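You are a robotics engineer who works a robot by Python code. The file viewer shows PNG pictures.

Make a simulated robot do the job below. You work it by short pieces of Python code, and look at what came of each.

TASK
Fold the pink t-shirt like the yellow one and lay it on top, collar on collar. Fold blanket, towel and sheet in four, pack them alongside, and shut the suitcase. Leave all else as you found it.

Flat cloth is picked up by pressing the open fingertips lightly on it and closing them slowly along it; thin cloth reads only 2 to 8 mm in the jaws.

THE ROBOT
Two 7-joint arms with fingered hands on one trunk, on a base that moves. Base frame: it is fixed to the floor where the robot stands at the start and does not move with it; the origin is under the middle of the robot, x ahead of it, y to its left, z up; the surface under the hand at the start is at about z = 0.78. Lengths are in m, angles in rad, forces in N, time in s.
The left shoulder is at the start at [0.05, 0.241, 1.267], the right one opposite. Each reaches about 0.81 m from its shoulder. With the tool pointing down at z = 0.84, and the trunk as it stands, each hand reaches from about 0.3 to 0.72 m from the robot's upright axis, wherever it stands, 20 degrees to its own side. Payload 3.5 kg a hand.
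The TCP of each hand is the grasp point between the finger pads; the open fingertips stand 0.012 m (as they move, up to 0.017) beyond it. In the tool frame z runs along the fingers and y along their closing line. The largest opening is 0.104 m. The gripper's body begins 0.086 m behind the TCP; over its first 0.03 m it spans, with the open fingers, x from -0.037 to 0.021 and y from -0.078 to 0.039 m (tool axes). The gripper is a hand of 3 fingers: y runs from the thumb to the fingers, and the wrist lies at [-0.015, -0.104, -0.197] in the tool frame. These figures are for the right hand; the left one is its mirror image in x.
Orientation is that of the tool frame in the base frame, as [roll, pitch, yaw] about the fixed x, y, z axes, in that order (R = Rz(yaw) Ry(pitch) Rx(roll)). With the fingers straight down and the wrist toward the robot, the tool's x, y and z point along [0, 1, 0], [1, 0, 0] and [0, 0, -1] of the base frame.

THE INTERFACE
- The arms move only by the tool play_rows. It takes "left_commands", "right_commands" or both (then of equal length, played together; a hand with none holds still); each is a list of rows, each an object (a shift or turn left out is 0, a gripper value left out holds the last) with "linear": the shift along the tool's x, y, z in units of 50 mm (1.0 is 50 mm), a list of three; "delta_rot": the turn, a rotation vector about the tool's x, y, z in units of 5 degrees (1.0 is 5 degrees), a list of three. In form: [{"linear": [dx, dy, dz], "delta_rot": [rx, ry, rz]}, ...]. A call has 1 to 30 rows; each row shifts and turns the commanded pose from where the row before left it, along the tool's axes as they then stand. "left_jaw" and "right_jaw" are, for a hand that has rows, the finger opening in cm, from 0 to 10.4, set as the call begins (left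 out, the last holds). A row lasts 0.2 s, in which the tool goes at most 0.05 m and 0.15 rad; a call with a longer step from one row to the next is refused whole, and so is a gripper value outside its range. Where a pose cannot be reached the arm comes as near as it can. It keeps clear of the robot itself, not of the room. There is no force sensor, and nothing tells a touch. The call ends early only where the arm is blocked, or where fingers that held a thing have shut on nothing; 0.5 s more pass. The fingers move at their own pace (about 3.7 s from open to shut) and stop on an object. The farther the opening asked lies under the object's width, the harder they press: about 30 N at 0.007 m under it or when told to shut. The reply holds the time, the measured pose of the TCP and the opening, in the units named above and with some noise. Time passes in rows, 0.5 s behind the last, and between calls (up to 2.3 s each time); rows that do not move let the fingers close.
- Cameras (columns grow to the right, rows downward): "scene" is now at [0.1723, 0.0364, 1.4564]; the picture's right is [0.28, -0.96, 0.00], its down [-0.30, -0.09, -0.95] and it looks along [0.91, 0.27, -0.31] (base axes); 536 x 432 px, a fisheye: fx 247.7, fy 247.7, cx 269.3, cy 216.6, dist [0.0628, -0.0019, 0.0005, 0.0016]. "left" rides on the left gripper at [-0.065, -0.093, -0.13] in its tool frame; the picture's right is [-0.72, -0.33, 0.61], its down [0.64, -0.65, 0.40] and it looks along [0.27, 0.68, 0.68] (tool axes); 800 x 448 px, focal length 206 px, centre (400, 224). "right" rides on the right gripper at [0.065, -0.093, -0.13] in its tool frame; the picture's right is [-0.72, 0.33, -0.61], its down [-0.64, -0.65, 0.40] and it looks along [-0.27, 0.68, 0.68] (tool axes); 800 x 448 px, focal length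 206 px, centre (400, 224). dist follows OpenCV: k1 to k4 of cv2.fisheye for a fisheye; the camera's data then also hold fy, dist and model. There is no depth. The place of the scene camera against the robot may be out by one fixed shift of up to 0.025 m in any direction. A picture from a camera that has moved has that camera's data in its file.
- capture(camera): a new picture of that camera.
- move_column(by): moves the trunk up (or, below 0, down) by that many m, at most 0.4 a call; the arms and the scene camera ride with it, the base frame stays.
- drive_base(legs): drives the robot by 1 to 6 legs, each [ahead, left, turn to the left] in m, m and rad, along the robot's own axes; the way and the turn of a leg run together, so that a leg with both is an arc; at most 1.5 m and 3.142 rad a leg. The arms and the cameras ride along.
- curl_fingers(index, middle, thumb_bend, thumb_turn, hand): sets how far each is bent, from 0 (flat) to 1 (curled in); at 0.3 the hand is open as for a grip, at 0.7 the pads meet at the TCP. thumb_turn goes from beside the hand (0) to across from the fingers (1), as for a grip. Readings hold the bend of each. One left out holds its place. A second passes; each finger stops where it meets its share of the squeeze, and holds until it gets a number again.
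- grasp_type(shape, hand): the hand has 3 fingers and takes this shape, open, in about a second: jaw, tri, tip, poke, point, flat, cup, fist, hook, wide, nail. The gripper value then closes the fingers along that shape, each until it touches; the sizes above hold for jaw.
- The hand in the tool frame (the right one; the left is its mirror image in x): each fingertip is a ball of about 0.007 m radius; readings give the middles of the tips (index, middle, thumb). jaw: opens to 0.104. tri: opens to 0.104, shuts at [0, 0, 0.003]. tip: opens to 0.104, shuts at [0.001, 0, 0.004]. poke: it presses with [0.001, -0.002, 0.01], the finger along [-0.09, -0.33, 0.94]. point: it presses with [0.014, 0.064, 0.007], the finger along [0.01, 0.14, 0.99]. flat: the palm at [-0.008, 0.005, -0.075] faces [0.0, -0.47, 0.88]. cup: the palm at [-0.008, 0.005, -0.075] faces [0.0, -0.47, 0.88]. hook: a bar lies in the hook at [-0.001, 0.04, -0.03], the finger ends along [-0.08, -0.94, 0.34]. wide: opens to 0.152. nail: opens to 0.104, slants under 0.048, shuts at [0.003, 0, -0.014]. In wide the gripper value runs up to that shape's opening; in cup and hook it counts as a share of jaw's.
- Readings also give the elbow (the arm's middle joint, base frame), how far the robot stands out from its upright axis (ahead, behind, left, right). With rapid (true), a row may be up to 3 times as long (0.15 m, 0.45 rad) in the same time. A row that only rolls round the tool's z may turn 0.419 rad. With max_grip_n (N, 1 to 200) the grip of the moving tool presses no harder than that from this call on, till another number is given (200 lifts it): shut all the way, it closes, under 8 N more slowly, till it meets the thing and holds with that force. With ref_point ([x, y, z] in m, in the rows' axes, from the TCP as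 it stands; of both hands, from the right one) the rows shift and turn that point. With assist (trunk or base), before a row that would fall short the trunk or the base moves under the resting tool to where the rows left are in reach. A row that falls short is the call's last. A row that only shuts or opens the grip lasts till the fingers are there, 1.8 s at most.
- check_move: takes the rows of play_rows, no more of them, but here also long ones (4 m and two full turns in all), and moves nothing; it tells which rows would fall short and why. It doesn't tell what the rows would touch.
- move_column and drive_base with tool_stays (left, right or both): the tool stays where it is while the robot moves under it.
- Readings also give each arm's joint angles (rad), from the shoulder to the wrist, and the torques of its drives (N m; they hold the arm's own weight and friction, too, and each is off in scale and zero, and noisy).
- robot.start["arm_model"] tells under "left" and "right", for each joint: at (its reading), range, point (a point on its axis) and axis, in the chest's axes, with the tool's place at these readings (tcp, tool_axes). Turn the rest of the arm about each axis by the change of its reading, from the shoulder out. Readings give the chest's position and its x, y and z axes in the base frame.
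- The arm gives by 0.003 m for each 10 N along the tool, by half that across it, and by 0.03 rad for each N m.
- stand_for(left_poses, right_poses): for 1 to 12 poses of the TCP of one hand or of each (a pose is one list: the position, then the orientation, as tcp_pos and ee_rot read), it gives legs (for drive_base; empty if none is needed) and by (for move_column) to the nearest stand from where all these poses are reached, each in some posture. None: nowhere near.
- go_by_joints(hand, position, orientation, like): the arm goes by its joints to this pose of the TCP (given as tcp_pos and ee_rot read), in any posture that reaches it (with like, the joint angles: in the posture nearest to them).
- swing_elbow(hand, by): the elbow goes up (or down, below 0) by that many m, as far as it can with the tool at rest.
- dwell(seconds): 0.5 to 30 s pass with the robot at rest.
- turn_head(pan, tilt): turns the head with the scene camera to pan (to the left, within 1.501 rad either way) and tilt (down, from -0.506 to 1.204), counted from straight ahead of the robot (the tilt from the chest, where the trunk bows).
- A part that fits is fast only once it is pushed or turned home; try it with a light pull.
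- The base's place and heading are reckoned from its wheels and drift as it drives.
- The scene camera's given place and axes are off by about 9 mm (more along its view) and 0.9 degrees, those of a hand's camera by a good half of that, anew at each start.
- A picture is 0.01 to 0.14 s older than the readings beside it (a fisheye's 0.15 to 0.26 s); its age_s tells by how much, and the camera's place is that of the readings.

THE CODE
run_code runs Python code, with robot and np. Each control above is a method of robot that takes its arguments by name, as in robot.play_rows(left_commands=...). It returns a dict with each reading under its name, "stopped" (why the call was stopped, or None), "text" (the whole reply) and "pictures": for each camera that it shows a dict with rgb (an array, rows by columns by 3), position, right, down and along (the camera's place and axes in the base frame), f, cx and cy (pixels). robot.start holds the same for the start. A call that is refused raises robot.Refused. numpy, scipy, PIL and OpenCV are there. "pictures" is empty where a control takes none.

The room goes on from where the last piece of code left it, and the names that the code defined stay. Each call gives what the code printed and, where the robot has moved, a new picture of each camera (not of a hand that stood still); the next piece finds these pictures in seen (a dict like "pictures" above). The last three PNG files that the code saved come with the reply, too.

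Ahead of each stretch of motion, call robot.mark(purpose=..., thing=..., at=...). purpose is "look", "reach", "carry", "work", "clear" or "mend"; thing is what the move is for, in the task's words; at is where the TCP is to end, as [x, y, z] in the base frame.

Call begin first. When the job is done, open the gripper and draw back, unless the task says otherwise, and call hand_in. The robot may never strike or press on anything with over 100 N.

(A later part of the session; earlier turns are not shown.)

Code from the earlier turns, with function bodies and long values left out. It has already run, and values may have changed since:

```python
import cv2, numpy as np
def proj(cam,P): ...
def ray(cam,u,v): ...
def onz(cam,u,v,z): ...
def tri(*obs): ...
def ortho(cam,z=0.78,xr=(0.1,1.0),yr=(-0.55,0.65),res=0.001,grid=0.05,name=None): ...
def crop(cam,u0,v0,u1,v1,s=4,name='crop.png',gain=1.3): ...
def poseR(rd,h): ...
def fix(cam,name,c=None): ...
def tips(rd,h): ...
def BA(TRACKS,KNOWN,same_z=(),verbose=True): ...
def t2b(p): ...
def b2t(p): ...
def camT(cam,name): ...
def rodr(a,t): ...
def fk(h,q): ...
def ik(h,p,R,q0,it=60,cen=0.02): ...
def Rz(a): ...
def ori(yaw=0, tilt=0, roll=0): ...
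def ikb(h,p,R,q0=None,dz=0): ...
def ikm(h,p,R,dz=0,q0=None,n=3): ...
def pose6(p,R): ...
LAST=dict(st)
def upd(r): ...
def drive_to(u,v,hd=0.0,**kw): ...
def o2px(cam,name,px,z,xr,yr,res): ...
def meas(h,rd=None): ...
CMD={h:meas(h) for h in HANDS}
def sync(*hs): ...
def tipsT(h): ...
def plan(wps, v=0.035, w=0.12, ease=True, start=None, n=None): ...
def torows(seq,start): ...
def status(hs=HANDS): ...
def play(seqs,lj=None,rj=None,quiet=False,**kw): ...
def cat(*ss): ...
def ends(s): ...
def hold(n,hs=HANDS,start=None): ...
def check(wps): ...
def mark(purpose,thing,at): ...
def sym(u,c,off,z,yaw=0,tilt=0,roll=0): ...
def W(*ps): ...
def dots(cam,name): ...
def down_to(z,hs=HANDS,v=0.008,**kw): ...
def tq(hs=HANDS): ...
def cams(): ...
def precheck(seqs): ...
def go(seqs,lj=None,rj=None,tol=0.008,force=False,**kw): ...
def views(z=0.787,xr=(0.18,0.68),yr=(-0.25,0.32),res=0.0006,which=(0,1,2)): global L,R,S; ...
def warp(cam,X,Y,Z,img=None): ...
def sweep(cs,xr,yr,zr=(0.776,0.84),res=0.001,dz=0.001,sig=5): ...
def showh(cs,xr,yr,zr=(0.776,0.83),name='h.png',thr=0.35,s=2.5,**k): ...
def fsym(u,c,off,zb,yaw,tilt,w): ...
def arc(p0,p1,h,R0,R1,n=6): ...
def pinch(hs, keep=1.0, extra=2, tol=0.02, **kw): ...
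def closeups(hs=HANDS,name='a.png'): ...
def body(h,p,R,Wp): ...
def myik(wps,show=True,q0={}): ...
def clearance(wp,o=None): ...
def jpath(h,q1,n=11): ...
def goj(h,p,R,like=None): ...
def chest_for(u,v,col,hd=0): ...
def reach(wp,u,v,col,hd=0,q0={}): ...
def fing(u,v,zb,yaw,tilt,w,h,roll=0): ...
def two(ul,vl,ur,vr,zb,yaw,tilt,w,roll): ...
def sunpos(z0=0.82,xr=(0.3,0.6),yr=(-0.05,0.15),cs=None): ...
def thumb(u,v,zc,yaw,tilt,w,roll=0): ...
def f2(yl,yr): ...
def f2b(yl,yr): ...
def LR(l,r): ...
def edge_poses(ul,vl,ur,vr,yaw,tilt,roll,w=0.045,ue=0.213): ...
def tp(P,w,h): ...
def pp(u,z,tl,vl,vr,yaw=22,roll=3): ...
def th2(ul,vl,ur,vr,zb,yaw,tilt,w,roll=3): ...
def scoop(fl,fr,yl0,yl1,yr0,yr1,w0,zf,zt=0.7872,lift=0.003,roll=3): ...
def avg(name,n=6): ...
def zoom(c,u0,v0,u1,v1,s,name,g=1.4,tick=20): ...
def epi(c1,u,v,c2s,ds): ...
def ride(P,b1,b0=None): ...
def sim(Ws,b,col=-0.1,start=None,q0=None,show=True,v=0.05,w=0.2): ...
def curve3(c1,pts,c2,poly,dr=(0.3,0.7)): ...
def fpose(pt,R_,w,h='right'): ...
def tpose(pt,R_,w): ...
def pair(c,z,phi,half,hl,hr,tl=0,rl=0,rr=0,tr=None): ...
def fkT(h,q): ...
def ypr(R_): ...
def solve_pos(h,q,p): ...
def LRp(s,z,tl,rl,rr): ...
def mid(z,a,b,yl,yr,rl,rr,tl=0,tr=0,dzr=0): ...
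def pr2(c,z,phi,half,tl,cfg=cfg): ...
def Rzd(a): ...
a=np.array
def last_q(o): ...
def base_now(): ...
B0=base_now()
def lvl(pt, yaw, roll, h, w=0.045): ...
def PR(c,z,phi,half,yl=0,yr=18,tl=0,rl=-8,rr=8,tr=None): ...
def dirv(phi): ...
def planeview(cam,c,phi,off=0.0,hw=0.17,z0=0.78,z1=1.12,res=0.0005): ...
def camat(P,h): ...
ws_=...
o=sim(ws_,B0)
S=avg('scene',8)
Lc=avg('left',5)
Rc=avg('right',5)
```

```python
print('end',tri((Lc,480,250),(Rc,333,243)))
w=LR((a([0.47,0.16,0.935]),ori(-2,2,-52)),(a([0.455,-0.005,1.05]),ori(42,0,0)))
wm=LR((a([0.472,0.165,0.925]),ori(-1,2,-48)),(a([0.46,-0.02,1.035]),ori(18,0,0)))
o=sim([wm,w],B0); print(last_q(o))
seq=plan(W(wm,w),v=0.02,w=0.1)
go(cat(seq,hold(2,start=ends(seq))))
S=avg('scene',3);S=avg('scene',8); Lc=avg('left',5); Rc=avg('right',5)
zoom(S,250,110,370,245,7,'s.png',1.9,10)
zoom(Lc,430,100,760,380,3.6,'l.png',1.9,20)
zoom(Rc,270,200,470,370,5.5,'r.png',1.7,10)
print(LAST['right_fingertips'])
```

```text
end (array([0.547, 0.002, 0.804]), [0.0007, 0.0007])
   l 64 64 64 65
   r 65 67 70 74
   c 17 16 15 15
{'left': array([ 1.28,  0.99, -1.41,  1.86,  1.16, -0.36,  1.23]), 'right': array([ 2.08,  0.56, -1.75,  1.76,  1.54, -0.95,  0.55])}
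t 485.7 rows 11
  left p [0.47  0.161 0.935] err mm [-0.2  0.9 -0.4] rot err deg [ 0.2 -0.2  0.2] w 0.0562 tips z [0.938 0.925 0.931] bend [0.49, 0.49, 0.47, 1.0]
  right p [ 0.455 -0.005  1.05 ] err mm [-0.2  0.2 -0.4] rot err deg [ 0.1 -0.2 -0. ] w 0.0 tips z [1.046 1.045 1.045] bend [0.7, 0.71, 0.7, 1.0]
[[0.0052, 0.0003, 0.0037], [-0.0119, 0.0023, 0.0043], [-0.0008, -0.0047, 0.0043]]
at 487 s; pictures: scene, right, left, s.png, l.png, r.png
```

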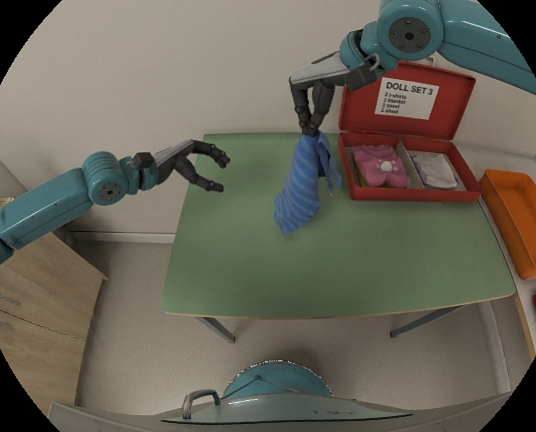

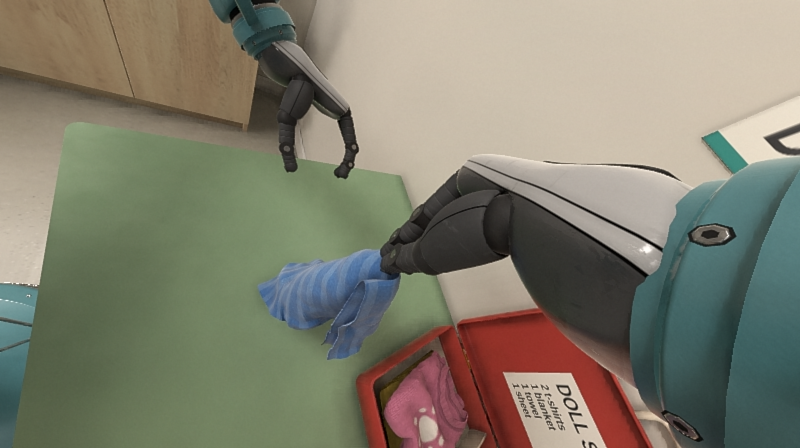

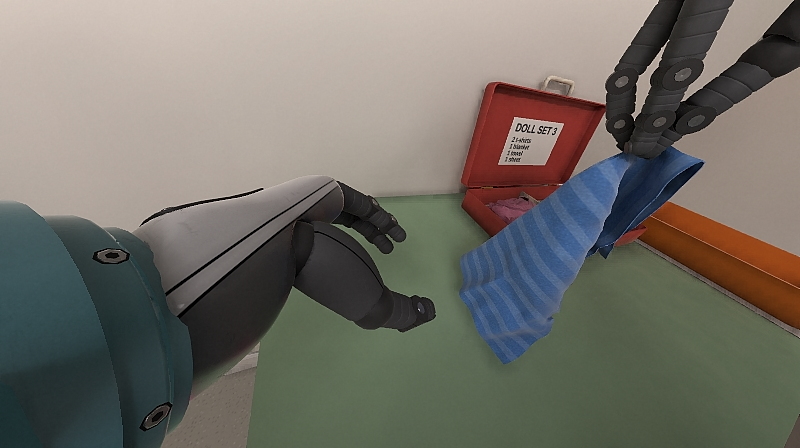

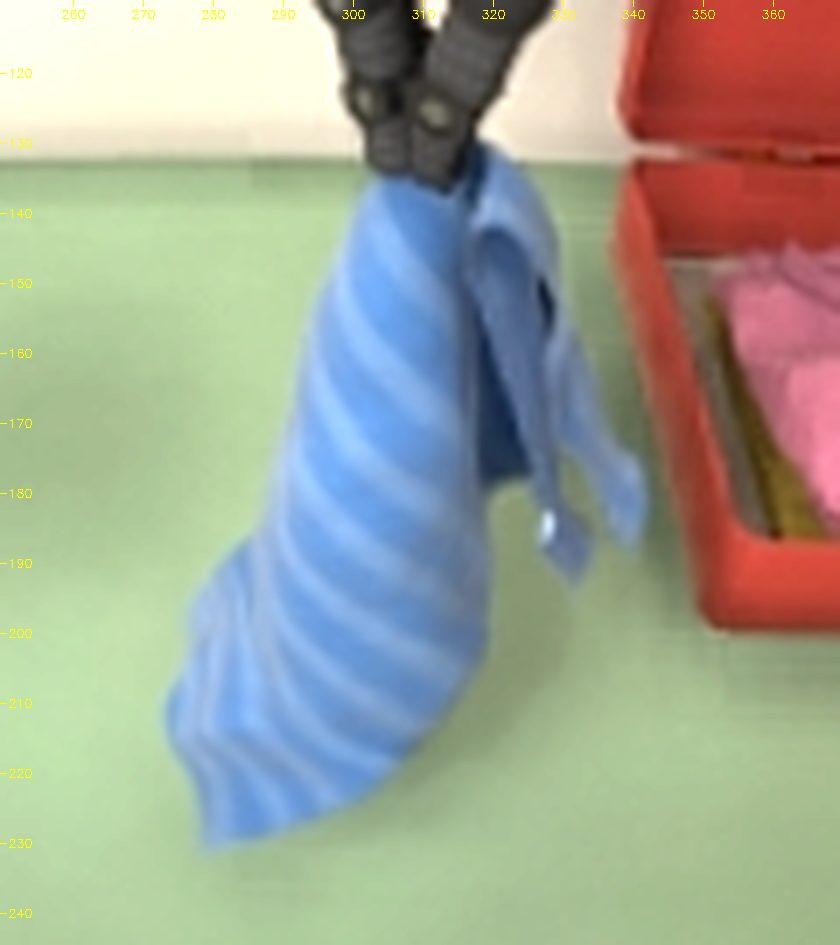

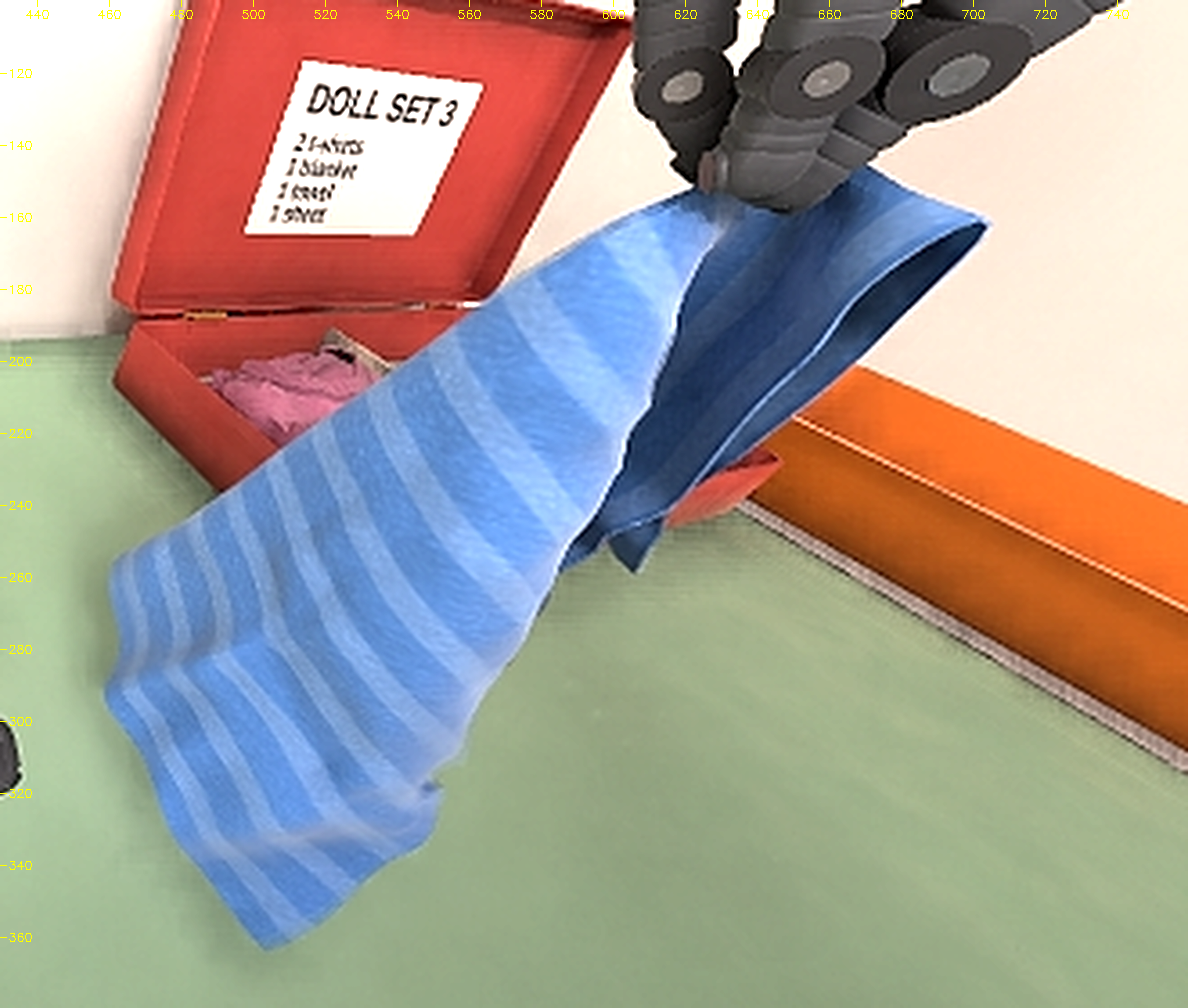

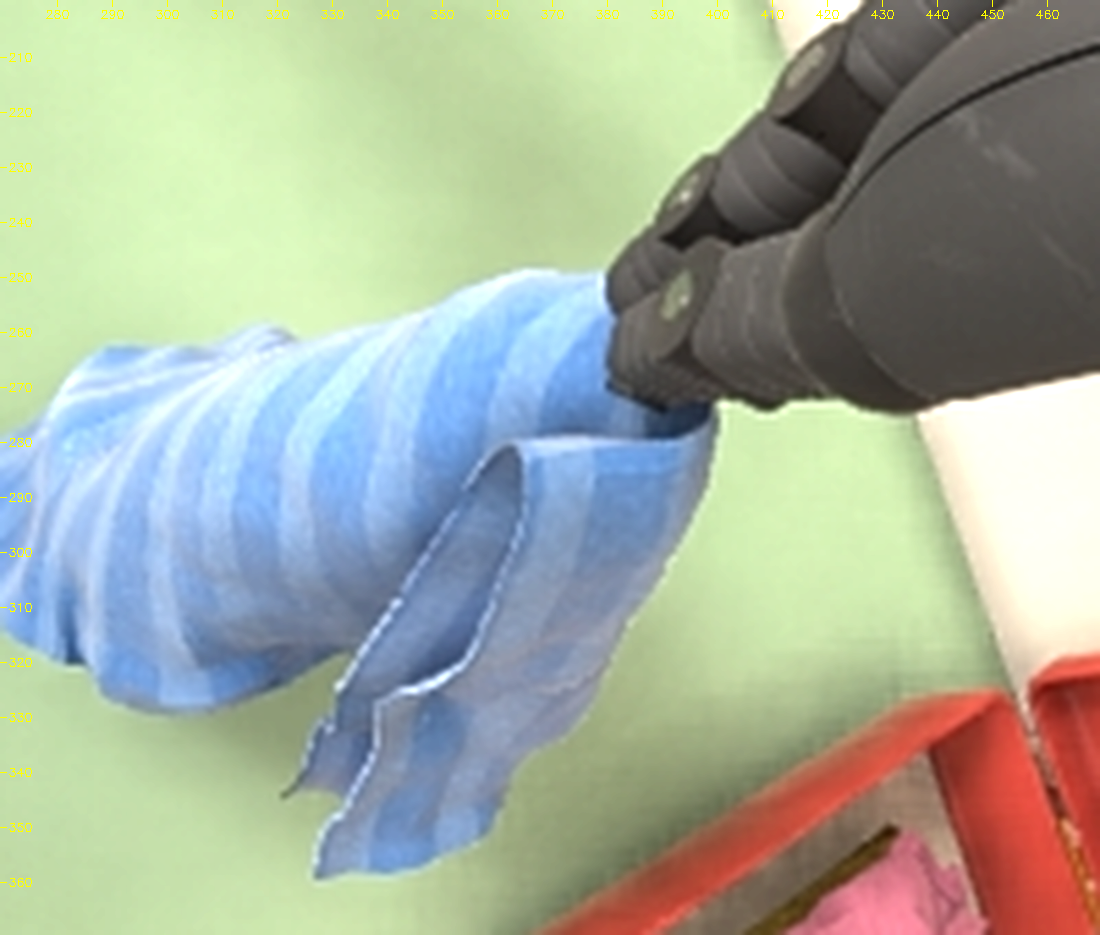

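```python
E=tri((Lc,461,257),(Rc,319,259.5)); print('end',E, proj(S,E[0]))
print('kink',tri((Lc,459,292),(Rc,287,263),(S,273,212)))
print('M',tri((Lc,504,363),(S,279,231)))
print('Q',tri((Rc,321,344),(S,332,193)),'T',tri((Rc,327,359),(S,339,188)))
top=a([0.458,0.0,1.037])
for f in (0.6,0.7,0.75,0.8): 
    p=top+f*(E[0]-top); print(f,p,proj(Lc,p),proj(Rc,p),np.linalg.norm(p-top))
```

```text
end (array([0.488, 0.049, 0.871]), [0.0205, 0.0205]) [276.534 185.41 ]
kink (array([0.454, 0.058, 0.831]), [0.0277, 0.0193, 0.0088])
M (array([0.397, 0.045, 0.821]), [0.0014, 0.0014])
Q (array([ 0.433, -0.062,  0.909]), [0.0003, 0.0003]) T (array([ 0.43 , -0.074,  0.928]), [0.0011, 0.0011])
0.6 [0.476 0.03  0.938] [513.406 236.929] [346.605 253.131] 0.10528533167696956
0.7 [0.479 0.035 0.921] [501.091 246.597] [342.274 253.076] 0.12283288695646451
0.75 [0.48  0.037 0.913] [495.331 251.119] [340.273 253.051] 0.13160666459621204
0.8 [0.482 0.039 0.904] [489.813 255.45 ] [338.37  253.027] 0.14038044223595944
at 487 s; pictures: none, as the robot has not moved
```

```python
for px in [(461,257),(459,292)]:
    print(px)
    dray=ray(Lc,*px); dray=dray/np.linalg.norm(dray)
    for t in np.arange(0.26,0.38,0.015):
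        p=Lc['position']+t*dray; print('  ',round(t,3),p,'len',round(float(np.linalg.norm(p-top)),3),'R',proj(Rc,p),'S',proj(S,p))
print(proj(Lc,top))
```

```text
(461, 257)
   0.26 [0.494 0.069 0.895] len 0.162 R [339.041 235.448] S [267.63  175.886]
   0.275 [0.501 0.06  0.885] len 0.169 R [341.944 242.584] S [271.813 176.641]
   0.29 [0.508 0.051 0.876] len 0.176 R [344.689 249.332] S [275.823 177.371]
   0.305 [0.515 0.042 0.866] len 0.185 R [347.288 255.724] S [279.668 178.076]
   0.32 [0.523 0.033 0.856] len 0.195 R [349.754 261.786] S [283.357 178.758]
   0.335 [0.53  0.024 0.847] len 0.205 R [352.096 267.545] S [286.898 179.418]
   0.35 [0.537 0.015 0.837] len 0.215 R [354.324 273.021] S [290.299 180.055]
   0.365 [0.544 0.005 0.827] len 0.227 R [356.445 278.236] S [293.566 180.672]
(459, 292)
   0.26 [0.466 0.08  0.869] len 0.187 R [313.179 236.405] S [262.566 193.476]
   0.275 [0.472 0.072 0.858] len 0.194 R [315.343 243.538] S [266.547 194.846]
   0.29 [0.477 0.064 0.846] len 0.202 R [317.389 250.282] S [270.362 196.163]
   0.305 [0.482 0.055 0.835] len 0.211 R [319.327 256.669] S [274.02  197.427]
   0.32 [0.488 0.047 0.824] len 0.22 R [321.165 262.726] S [277.529 198.643]
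   0.335 [0.493 0.038 0.813] len 0.23 R [322.91  268.478] S [280.897 199.812]
   0.35 [0.498 0.03  0.801] len 0.241 R [324.57  273.948] S [284.131 200.937]
   0.365 [0.504 0.022 0.79 ] len 0.252 R [326.15  279.155] S [287.238 202.02 ]
[620.092 153.181]
at 487 s; pictures: none, as the robot has not moved
```

```python
sh=a([-0.065,0.02,0])
Rr=(CMD['right'][0]+sh,ori(42,0,0))
Rl=ori(-45,0,-56)
tg=a([0.497,0.016,0.89])+sh
pre=(tg-0.075*Rl[:,2],Rl)
lm=(a([0.485,0.15,0.935]),ori(-22,1,-54))
print(pre[0],tp(pre,0.056,'left'))
o=sim([LR(lm,(CMD['right'][0]+sh/2,ori(42,0,0))),LR(pre,Rr),LR((tg,Rl),Rr)],B0); print(last_q(o))
```

```text
[0.476 0.08  0.932] [array([0.496, 0.051, 0.935]), array([0.503, 0.057, 0.921]), array([0.449, 0.104, 0.93 ])]
   l 86 69 62 58 59 63
   r 68 61 55 50 50 50
   c 14 14 12 11 10  8
{'left': array([ 1.23,  0.43, -1.3 ,  1.16,  2.23, -0.94, -0.2 ]), 'right': array([ 2.15,  0.57, -1.77,  2.01,  1.44, -0.97,  0.82])}
at 487 s; pictures: none, as the robot has not moved
```

```python
mark('mend','sheet',tg)
seq=plan(W(LR(lm,(CMD['right'][0]+sh/2,ori(42,0,0))),LR(pre,Rr)),v=0.014,w=0.09)
go(cat(seq,hold(2,start=ends(seq))))
S=avg('scene',3);S=avg('scene',8); Lc=avg('left',5); Rc=avg('right',5)
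zoom(S,230,130,360,275,7,'s.png',1.9,10)
zoom(Lc,330,20,700,400,3,'l.png',1.9,20)
zoom(Rc,240,170,440,370,5.5,'r.png',1.7,10)
print(LAST['right_fingertips'],LAST['left_joint angles'])
```

```text
t 490.3 rows 14
  left p [0.475 0.081 0.932] err mm [-0.6  0.7 -0. ] rot err deg [-0.  -0.3  0.2] w 0.0562 tips z [0.935 0.921 0.93 ] bend [0.49, 0.49, 0.47, 1.0]
  right p [0.389 0.015 1.049] err mm [-0.6  0.3 -0.6] rot err deg [ 0.1 -0.2 -0. ] w 0.0 tips z [1.046 1.045 1.045] bend [0.7, 0.71, 0.7, 1.0]
[[0.0052, 0.0003, 0.0037], [-0.0119, 0.0023, 0.0043], [-0.0008, -0.0047, 0.0043]] [1.306, 0.428, -1.199, 0.991, 2.238, -1.134, -0.232]
at 492 s; pictures: scene, right, left, s.png, l.png, r.png
```

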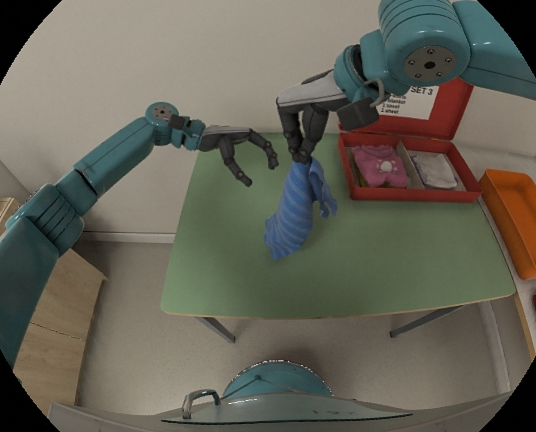

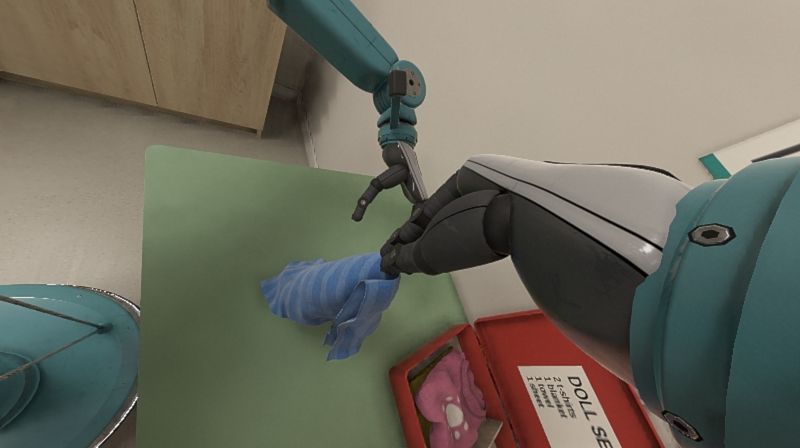

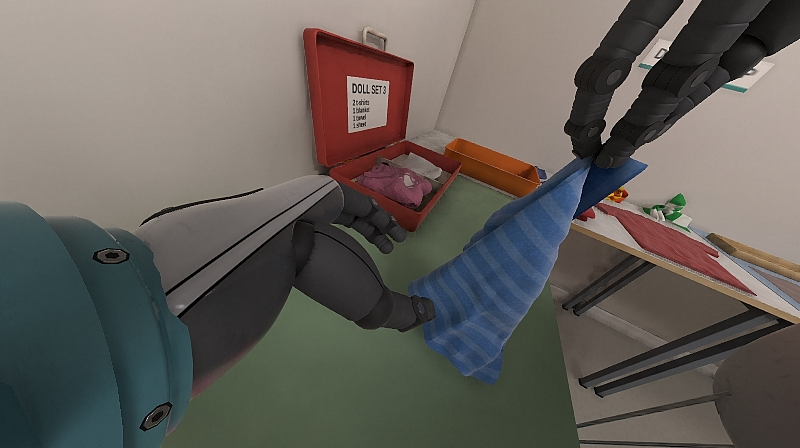

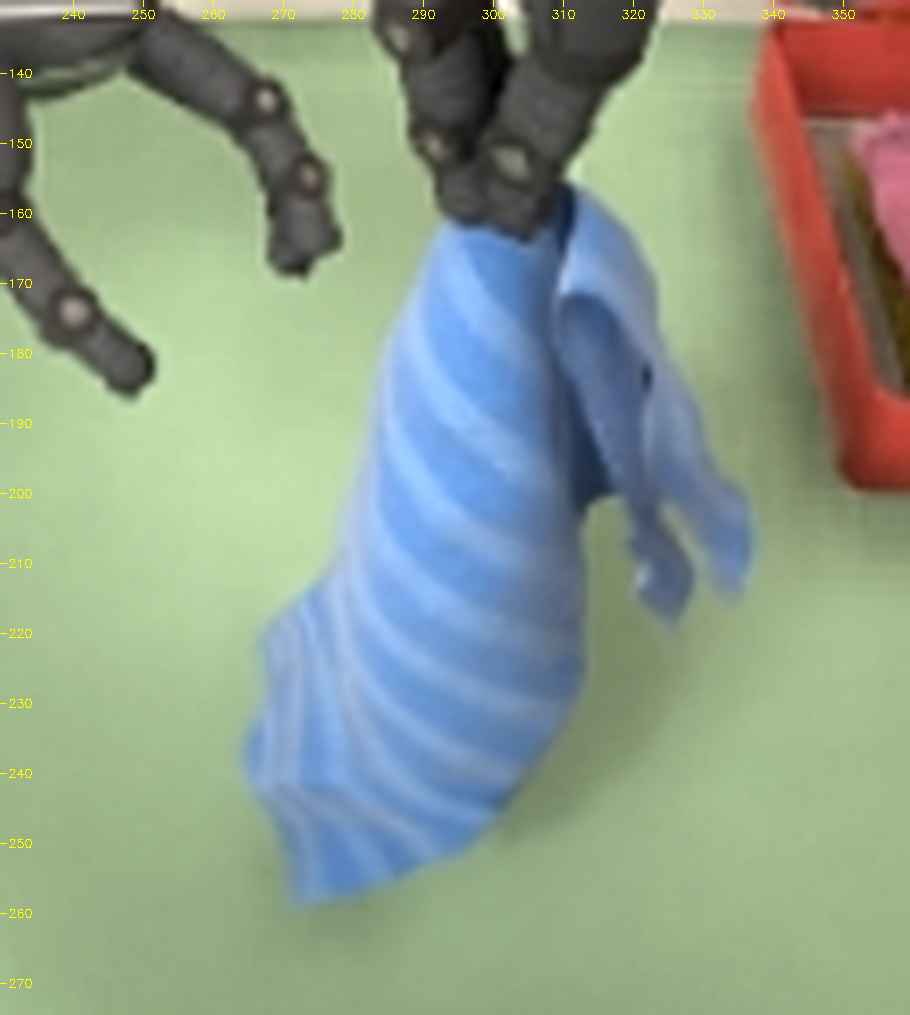

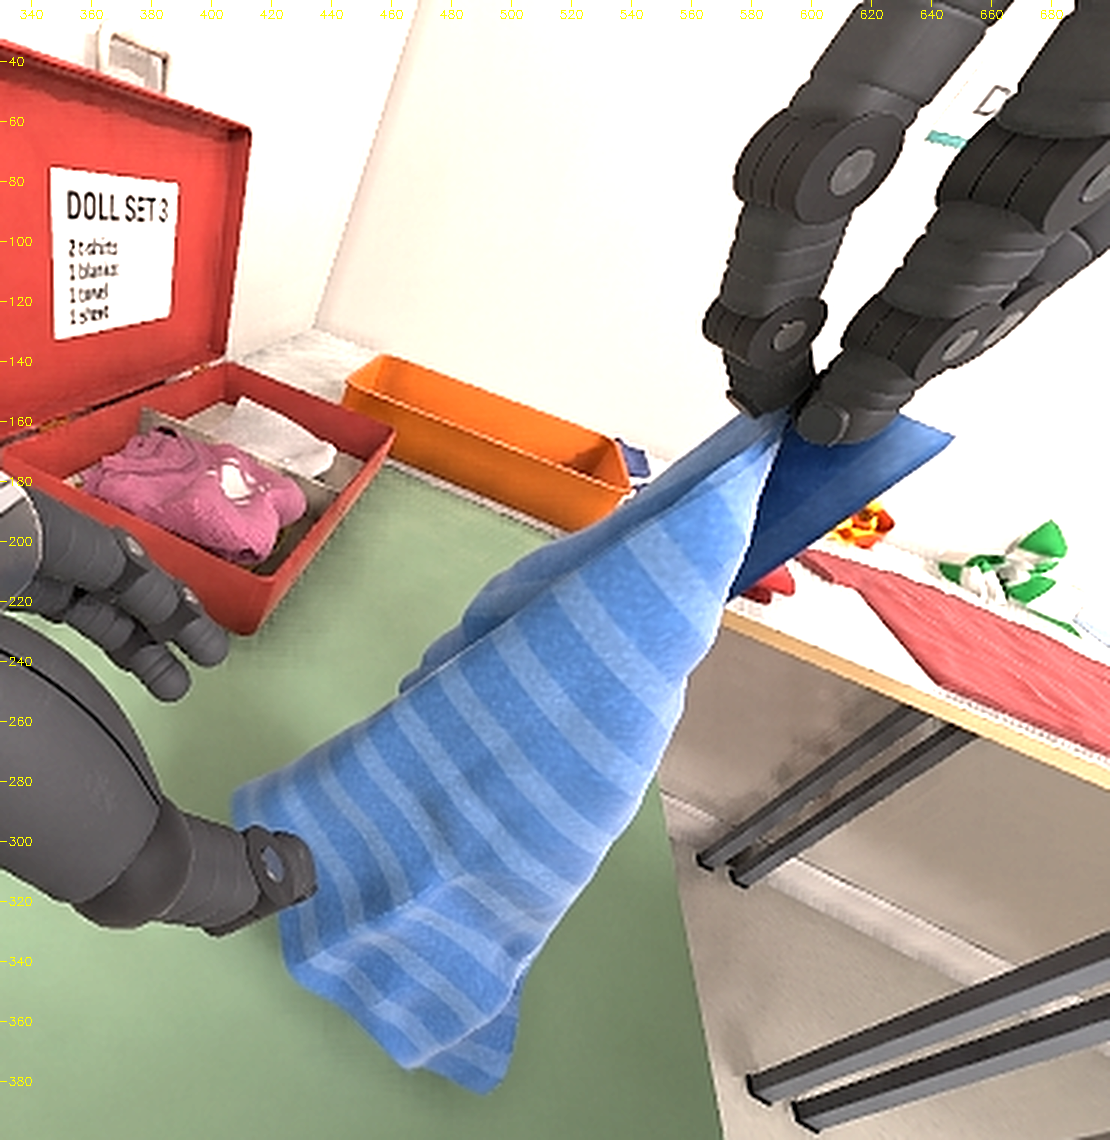

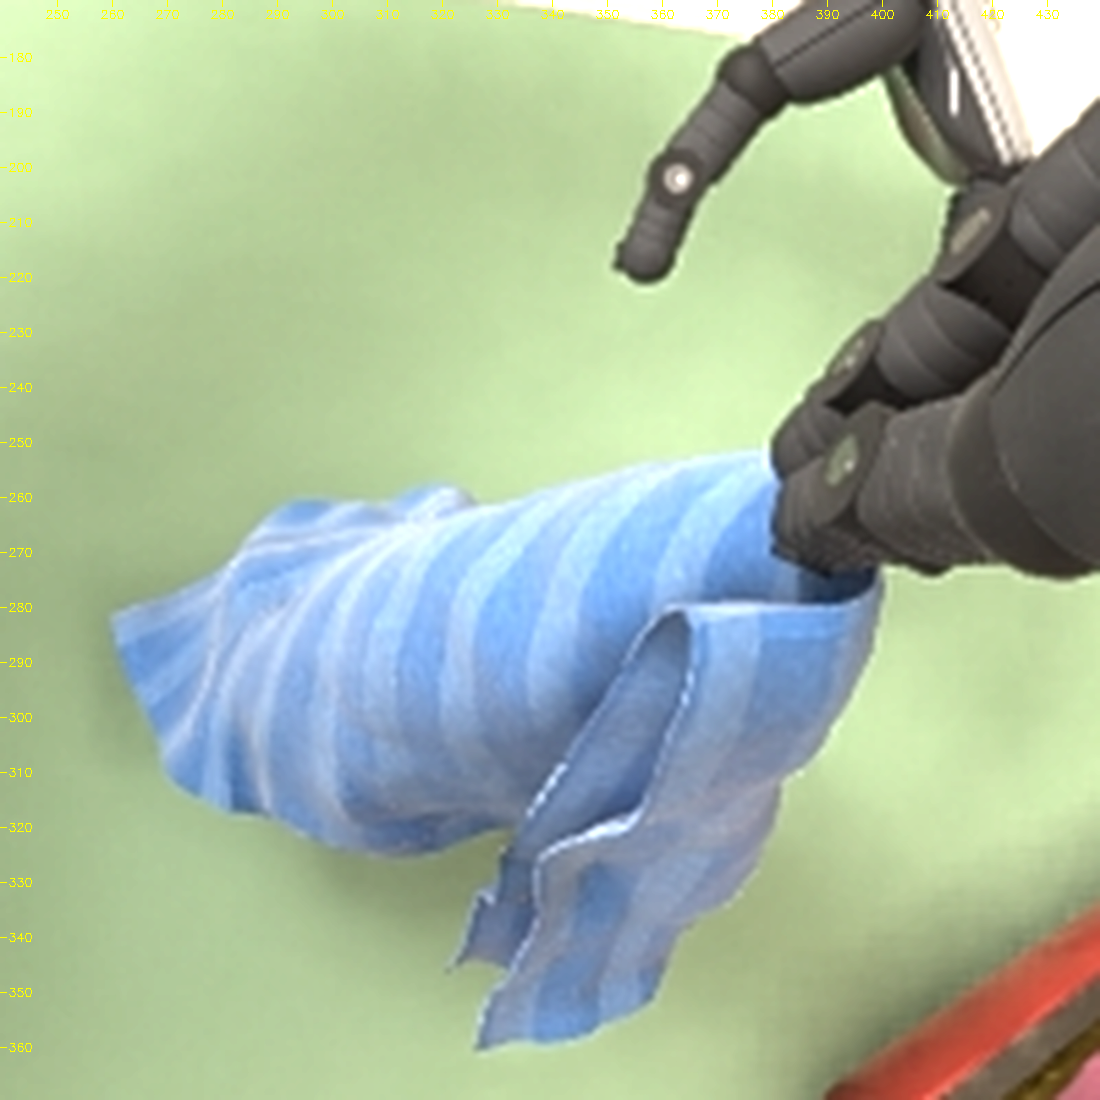

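```python
top=tri((Lc,594,158),(Rc,385,266)); print('top',top)
top=CMD['right'][0]+a([0.004,0,-0.012])
print('M',tri((Lc,493,384),(S,272.5,259),(Rc,260,282)))
print('wave',tri((Lc,466,376),(S,268,243),(Rc,281,273)))
print('wave b',tri((Lc,447,356),(S,265,237),(Rc,292,261)))
print('kink',tri((Lc,427,342),(S,267,221),(Rc,321,258.5)))
for px in [(407,286),(422,310)]:
    print(px)
    dray=ray(Lc,*px); dray=dray/np.linalg.norm(dray)
    for t in np.arange(0.22,0.31,0.01):
        p=Lc['position']+t*dray; print('  ',round(t,3),p,'len',round(float(np.linalg.norm(p-top)),3),'R',proj(Rc,p),'S',proj(S,p))
print(Lc['position'],top)
```

```text
top (array([0.387, 0.009, 1.039]), [0.0025, 0.0025])
M (array([0.335, 0.06 , 0.808]), [0.0017, 0.0014, 0.0009])
wave (array([0.367, 0.068, 0.812]), [0.0031, 0.0055, 0.0052])
wave b (array([0.386, 0.074, 0.819]), [0.0101, 0.0016, 0.0085])
kink (array([0.421, 0.072, 0.829]), [0.0004, 0.0013, 0.0013])
(407, 286)
   0.22 [0.467 0.063 0.886] len 0.175 R [361.537 250.086] S [270.465 188.09 ]
   0.23 [0.467 0.056 0.878] len 0.181 R [360.408 254.987] S [273.343 190.328]
   0.24 [0.468 0.05  0.87 ] len 0.187 R [359.306 259.776] S [276.152 192.518]
   0.25 [0.468 0.044 0.862] len 0.193 R [358.228 264.456] S [278.897 194.659]
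   0.26 [0.469 0.038 0.854] len 0.2 R [357.175 269.03 ] S [281.576 196.753]
   0.27 [0.469 0.032 0.846] len 0.206 R [356.145 273.502] S [284.193 198.801]
   0.28 [0.469 0.026 0.838] len 0.214 R [355.138 277.876] S [286.749 200.804]
   0.29 [0.47  0.02  0.831] len 0.221 R [354.153 282.155] S [289.244 202.762]
   0.3 [0.47  0.013 0.823] len 0.228 R [353.189 286.341] S [291.681 204.676]
(422, 310)
   0.22 [0.443 0.073 0.878] len 0.177 R [345.195 247.402] S [265.492 198.753]
   0.23 [0.443 0.068 0.87 ] len 0.182 R [343.478 252.343] S [268.249 201.391]
   0.24 [0.442 0.062 0.862] len 0.188 R [341.798 257.179] S [270.944 203.971]
   0.25 [0.441 0.056 0.854] len 0.195 R [340.153 261.912] S [273.579 206.496]
   0.26 [0.441 0.051 0.846] len 0.201 R [338.543 266.546] S [276.154 208.964]
   0.27 [0.44  0.045 0.837] len 0.208 R [336.966 271.084] S [278.671 211.379]
   0.28 [0.439 0.039 0.829] len 0.215 R [335.421 275.529] S [281.131 213.74 ]
   0.29 [0.439 0.034 0.821] len 0.222 R [333.908 279.884] S [283.535 216.049]
   0.3 [0.438 0.028 0.813] len 0.23 R [332.425 284.152] S [285.884 218.306]
[0.458 0.198 1.059] [0.394 0.015 1.038]
at 492 s; pictures: none, as the robot has not moved
```

```python
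Rl=ori(-50,0,-58)
g=tpose(a([0.418,0.046,0.886]),Rl,0.047); print(g[0],tp(g,0.047,'left'))
via=(g[0]-0.035*Rl[:,2],Rl)
o=sim([LR(via,CMD['right']),LR(g,CMD['right'])],B0)
go(plan({'left':[via,g]},v=0.014,w=0.08),lj=4.8)
S=avg('scene',6); Lc=avg('left',4); Rc=avg('right',4)
zoom(S,230,150,350,275,7,'s.png',1.9,10)
zoom(Lc,330,120,620,400,4,'l.png',1.9,20)
zoom(Rc,240,170,440,370,5.5,'r.png',1.7,10)
```

```text
[0.441 0.023 0.888] [array([ 0.455, -0.004,  0.891]), array([0.462, 0.001, 0.876]), array([0.418, 0.046, 0.886])]
   l 60 62
   r 50 50
   c 10  8
t 494.1 rows 9
  left p [0.44  0.024 0.887] err mm [-0.8  0.9 -0.3] rot err deg [-0.  -0.1  0.1] w 0.0472 tips z [0.89  0.876 0.885] bend [0.51, 0.51, 0.52, 1.0]
at 495 s; pictures: scene, left, s.png, l.png, r.png
```

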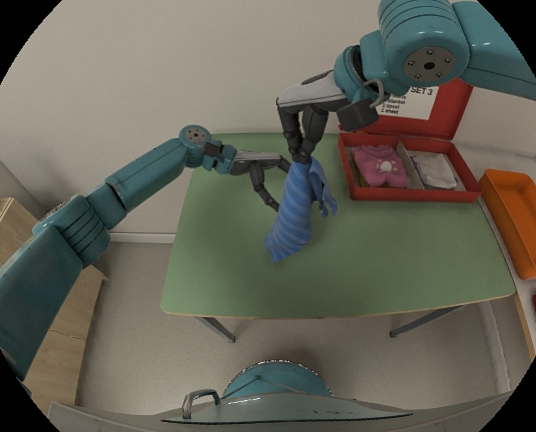

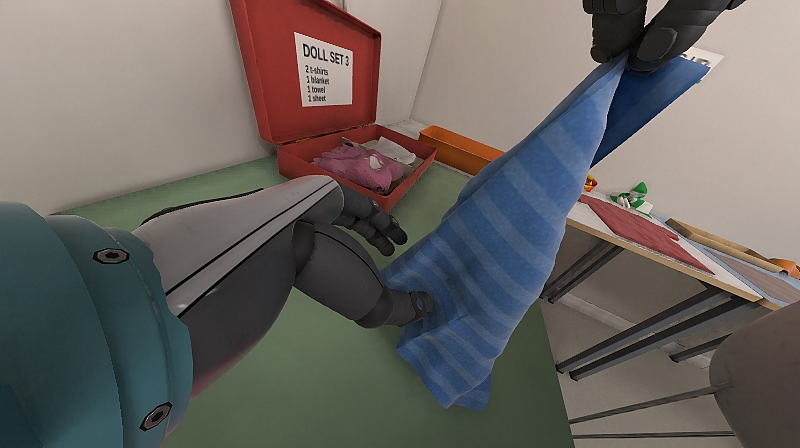

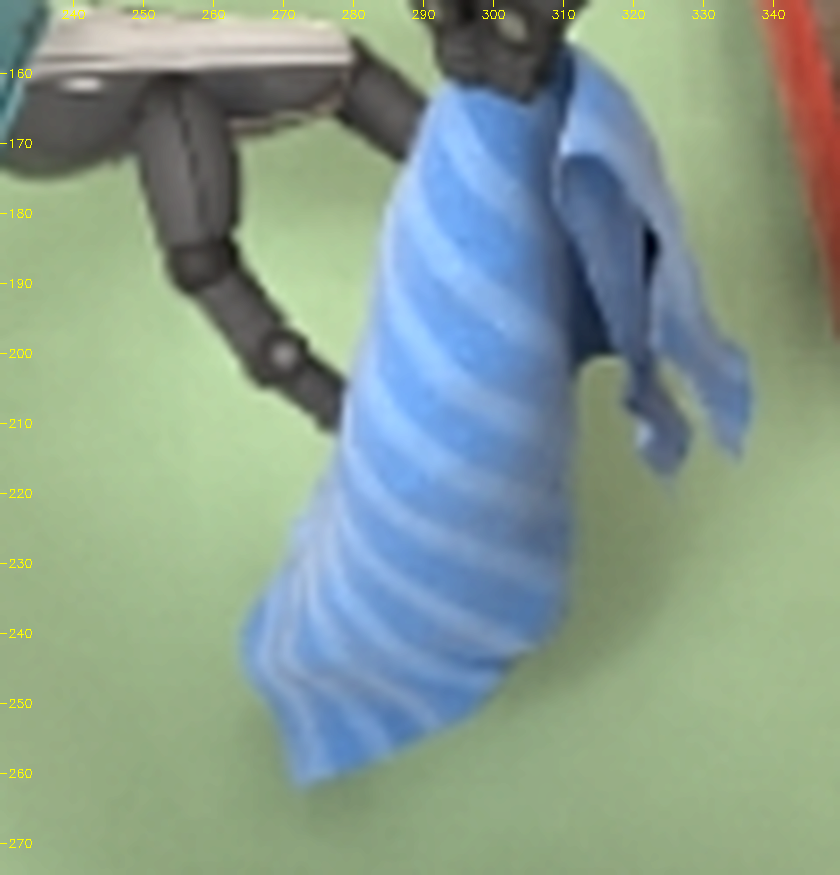

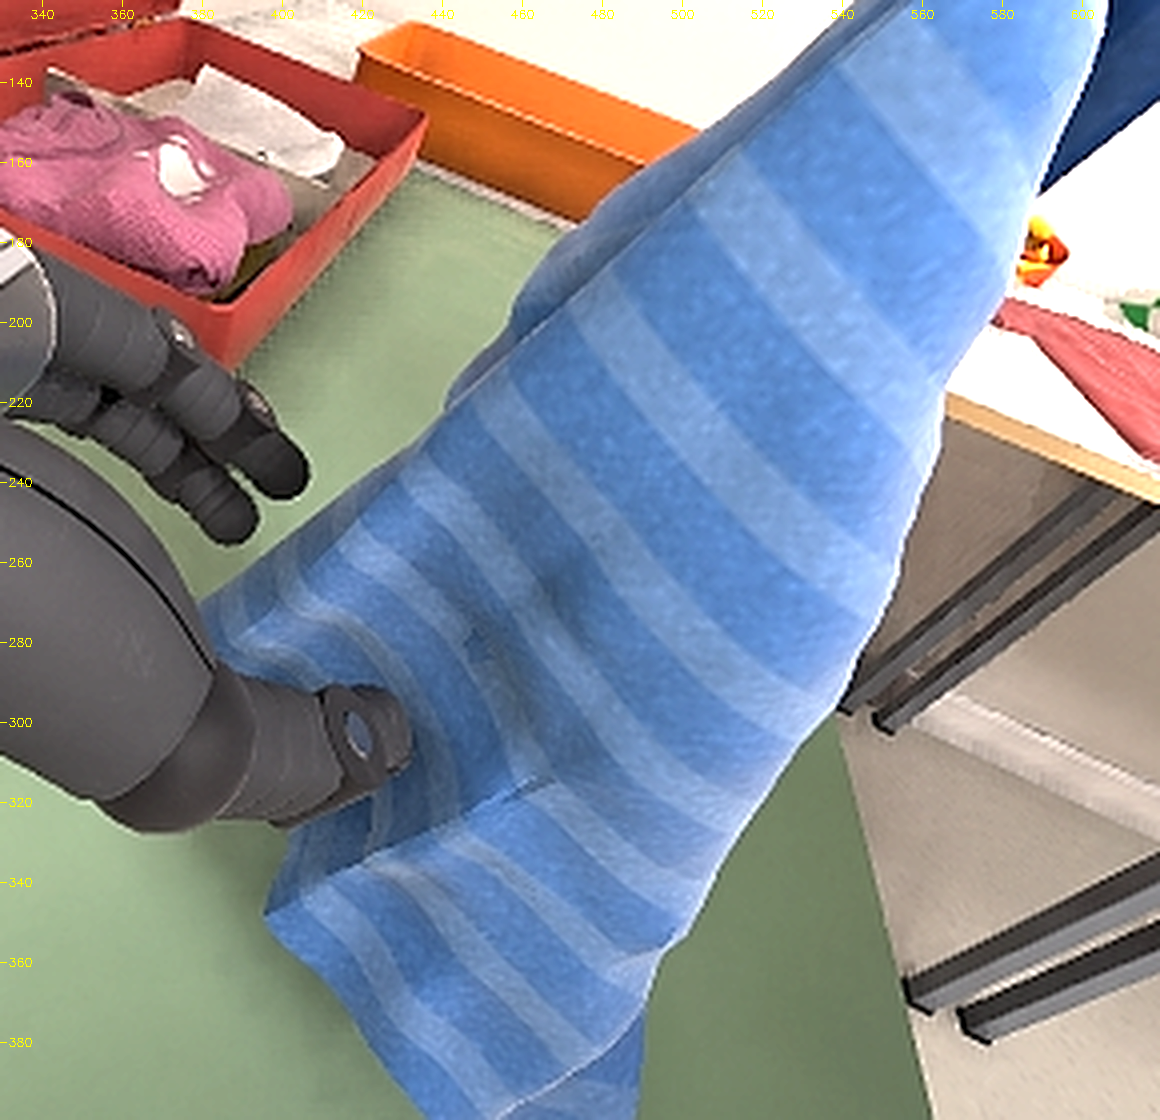

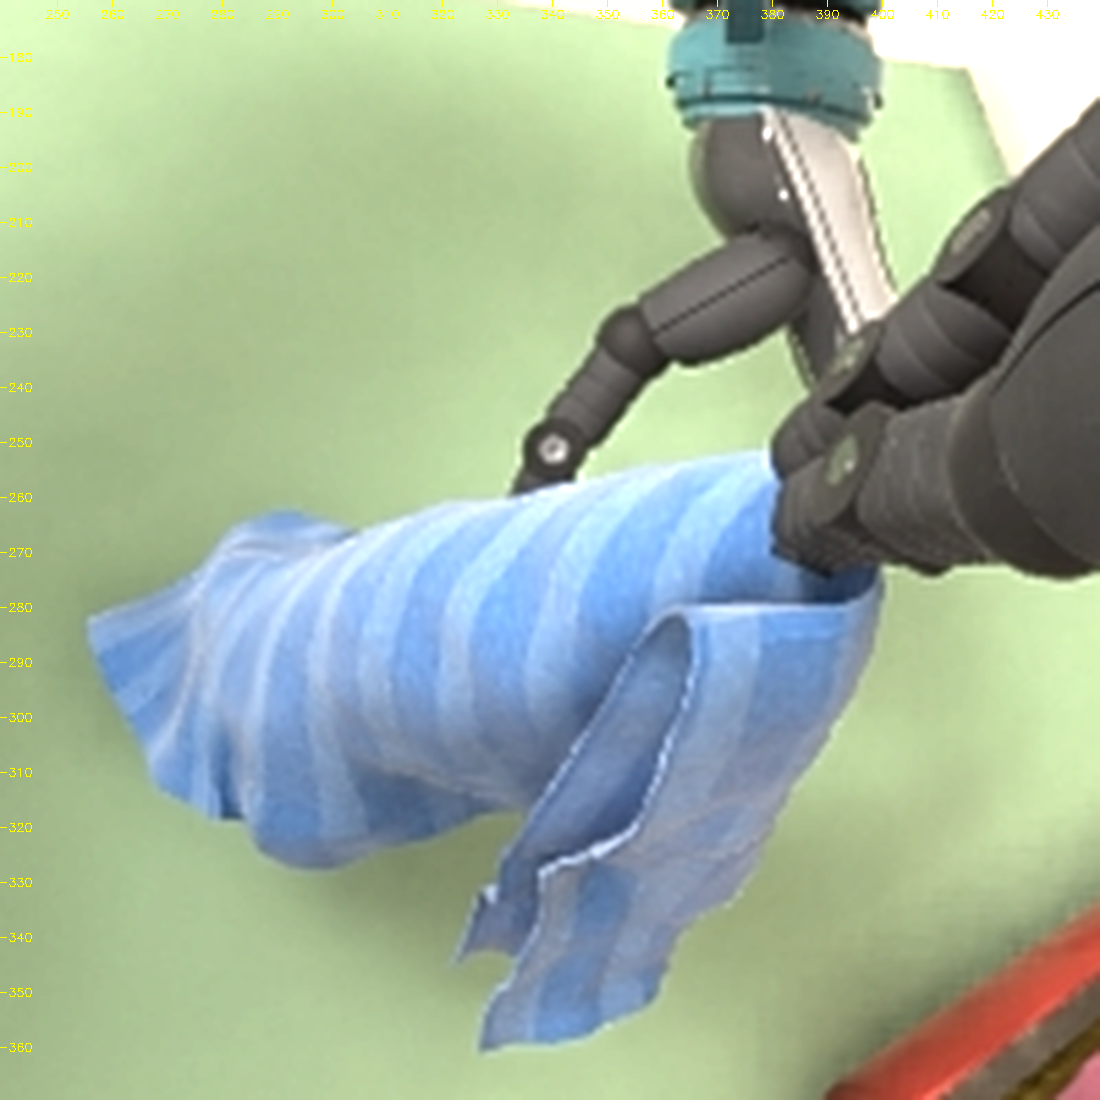

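```python
import inspect
status()
```

```text
  left p [0.44  0.024 0.887] err mm [-0.8  0.9 -0.3] rot err deg [-0.  -0.1  0.1] w 0.0472 tips z [0.89  0.876 0.885] bend [0.51, 0.51, 0.52, 1.0]
  right p [0.389 0.015 1.049] err mm [-0.6  0.4 -0.7] rot err deg [ 0.1 -0.2 -0. ] w 0.0 tips z [1.046 1.045 1.045] bend [0.7, 0.71, 0.7, 1.0]
at 495 s; pictures: none, as the robot has not moved
```

```python
S=avg('scene',6); Lc=avg('left',4); Rc=avg('right',4)
print(tipsT('left').round(3)); print(proj(Lc,tipsT('left')).round(0), proj(S,tipsT('left')).round(0), proj(Rc,tipsT('left')).round(0))
zoom(S,150,120,400,340,4,'s.png')
zoom(Lc,0,0,800,448,1.5,'l.png',tick=50)
zoom(Rc,0,0,800,448,1.5,'r.png',tick=50)
```

```text
[[ 0.454 -0.005  0.89 ]
 [ 0.462  0.002  0.876]
 [ 0.419  0.047  0.886]]
[[401. 236.]
 [387. 248.]
 [419. 299.]] [[302. 191.]
 [298. 193.]
 [278. 206.]] [[368. 292.]
 [366. 288.]
 [337. 265.]]
at 495 s; pictures: s.png, l.png, r.png
```

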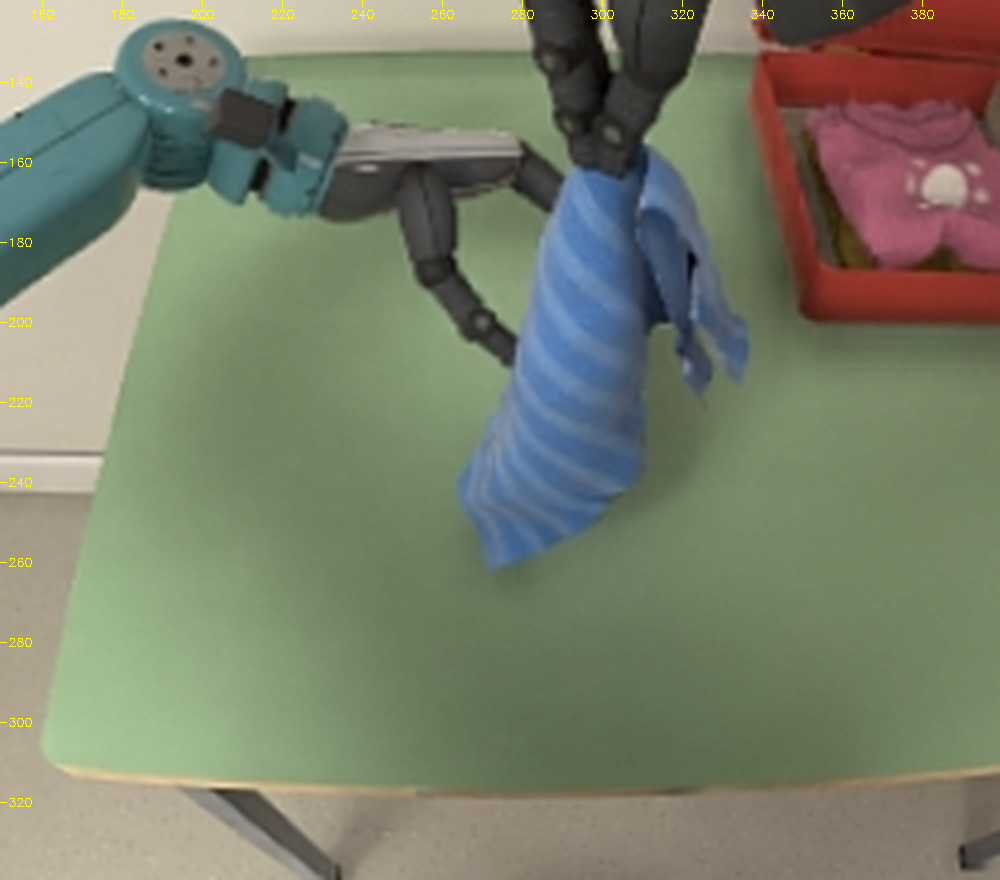

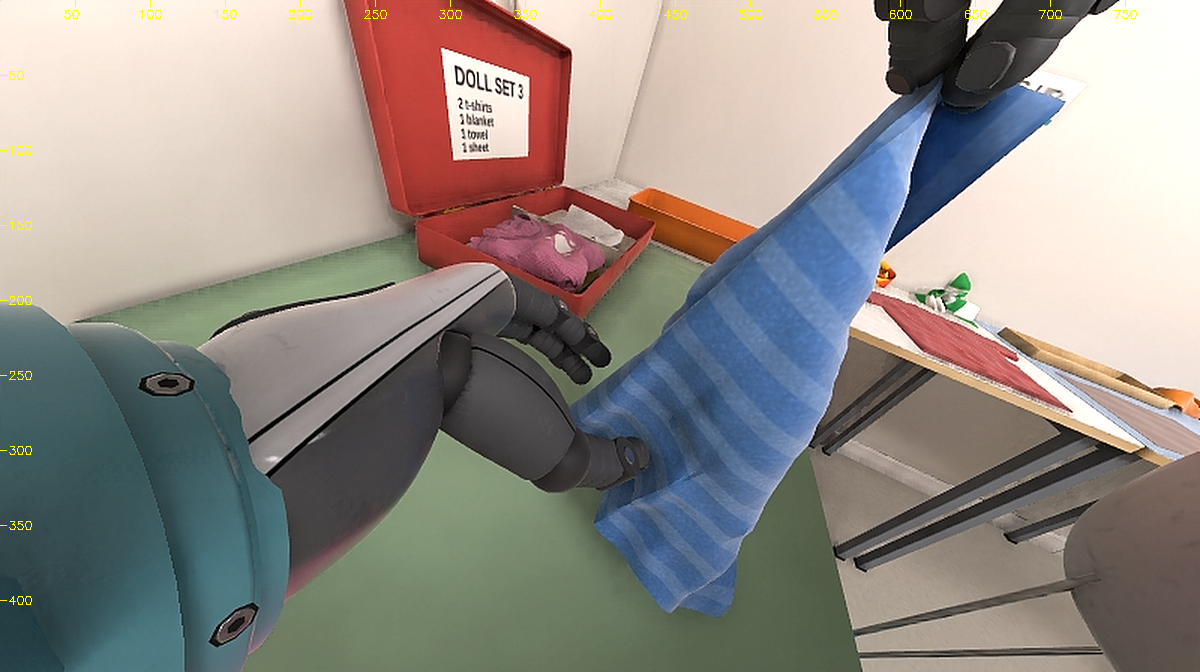

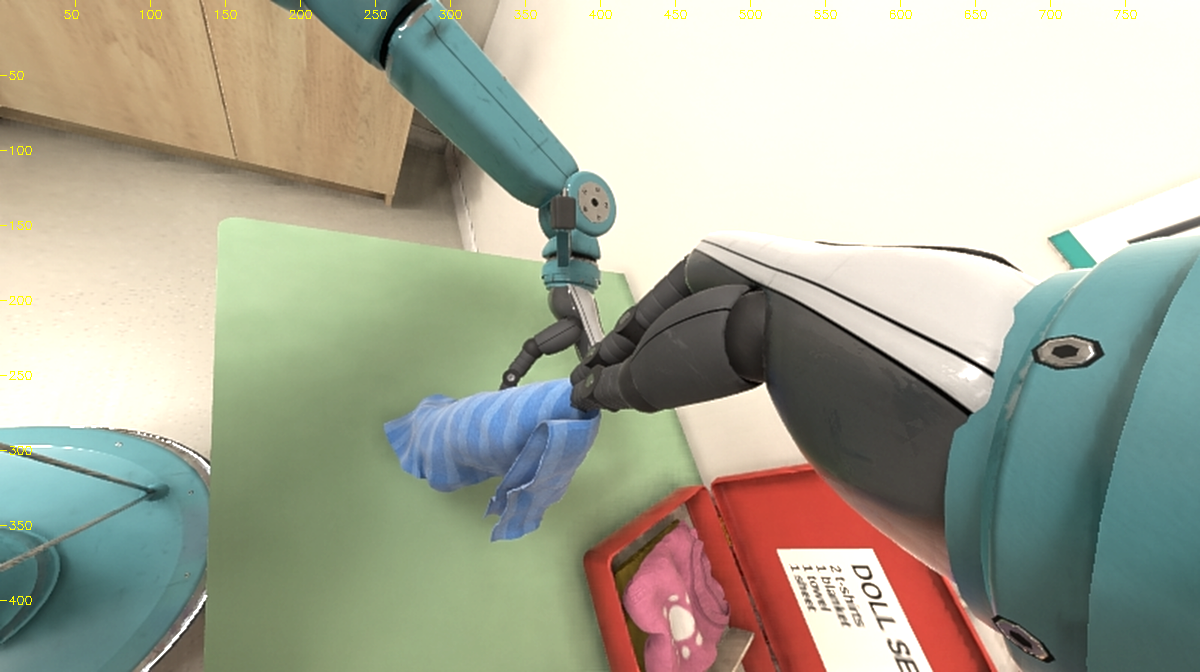

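```python
zoom(Lc,360,30,660,420,3,'l.png',g=1.1,tick=20)
zoom(Rc,240,200,440,380,5,'r.png',g=1.1,tick=20)
print(Lc['position'].round(3), Rc['position'].round(3), S['position'].round(3))
print(tipsT('right').round(4))
```

```text
[0.436 0.145 1.012] [ 0.279 -0.005  1.174] [0.111 0.054 1.287]
[[0.386 0.019 1.046]
 [0.399 0.008 1.045]
 [0.386 0.012 1.045]]
at 495 s; pictures: l.png, r.png
```

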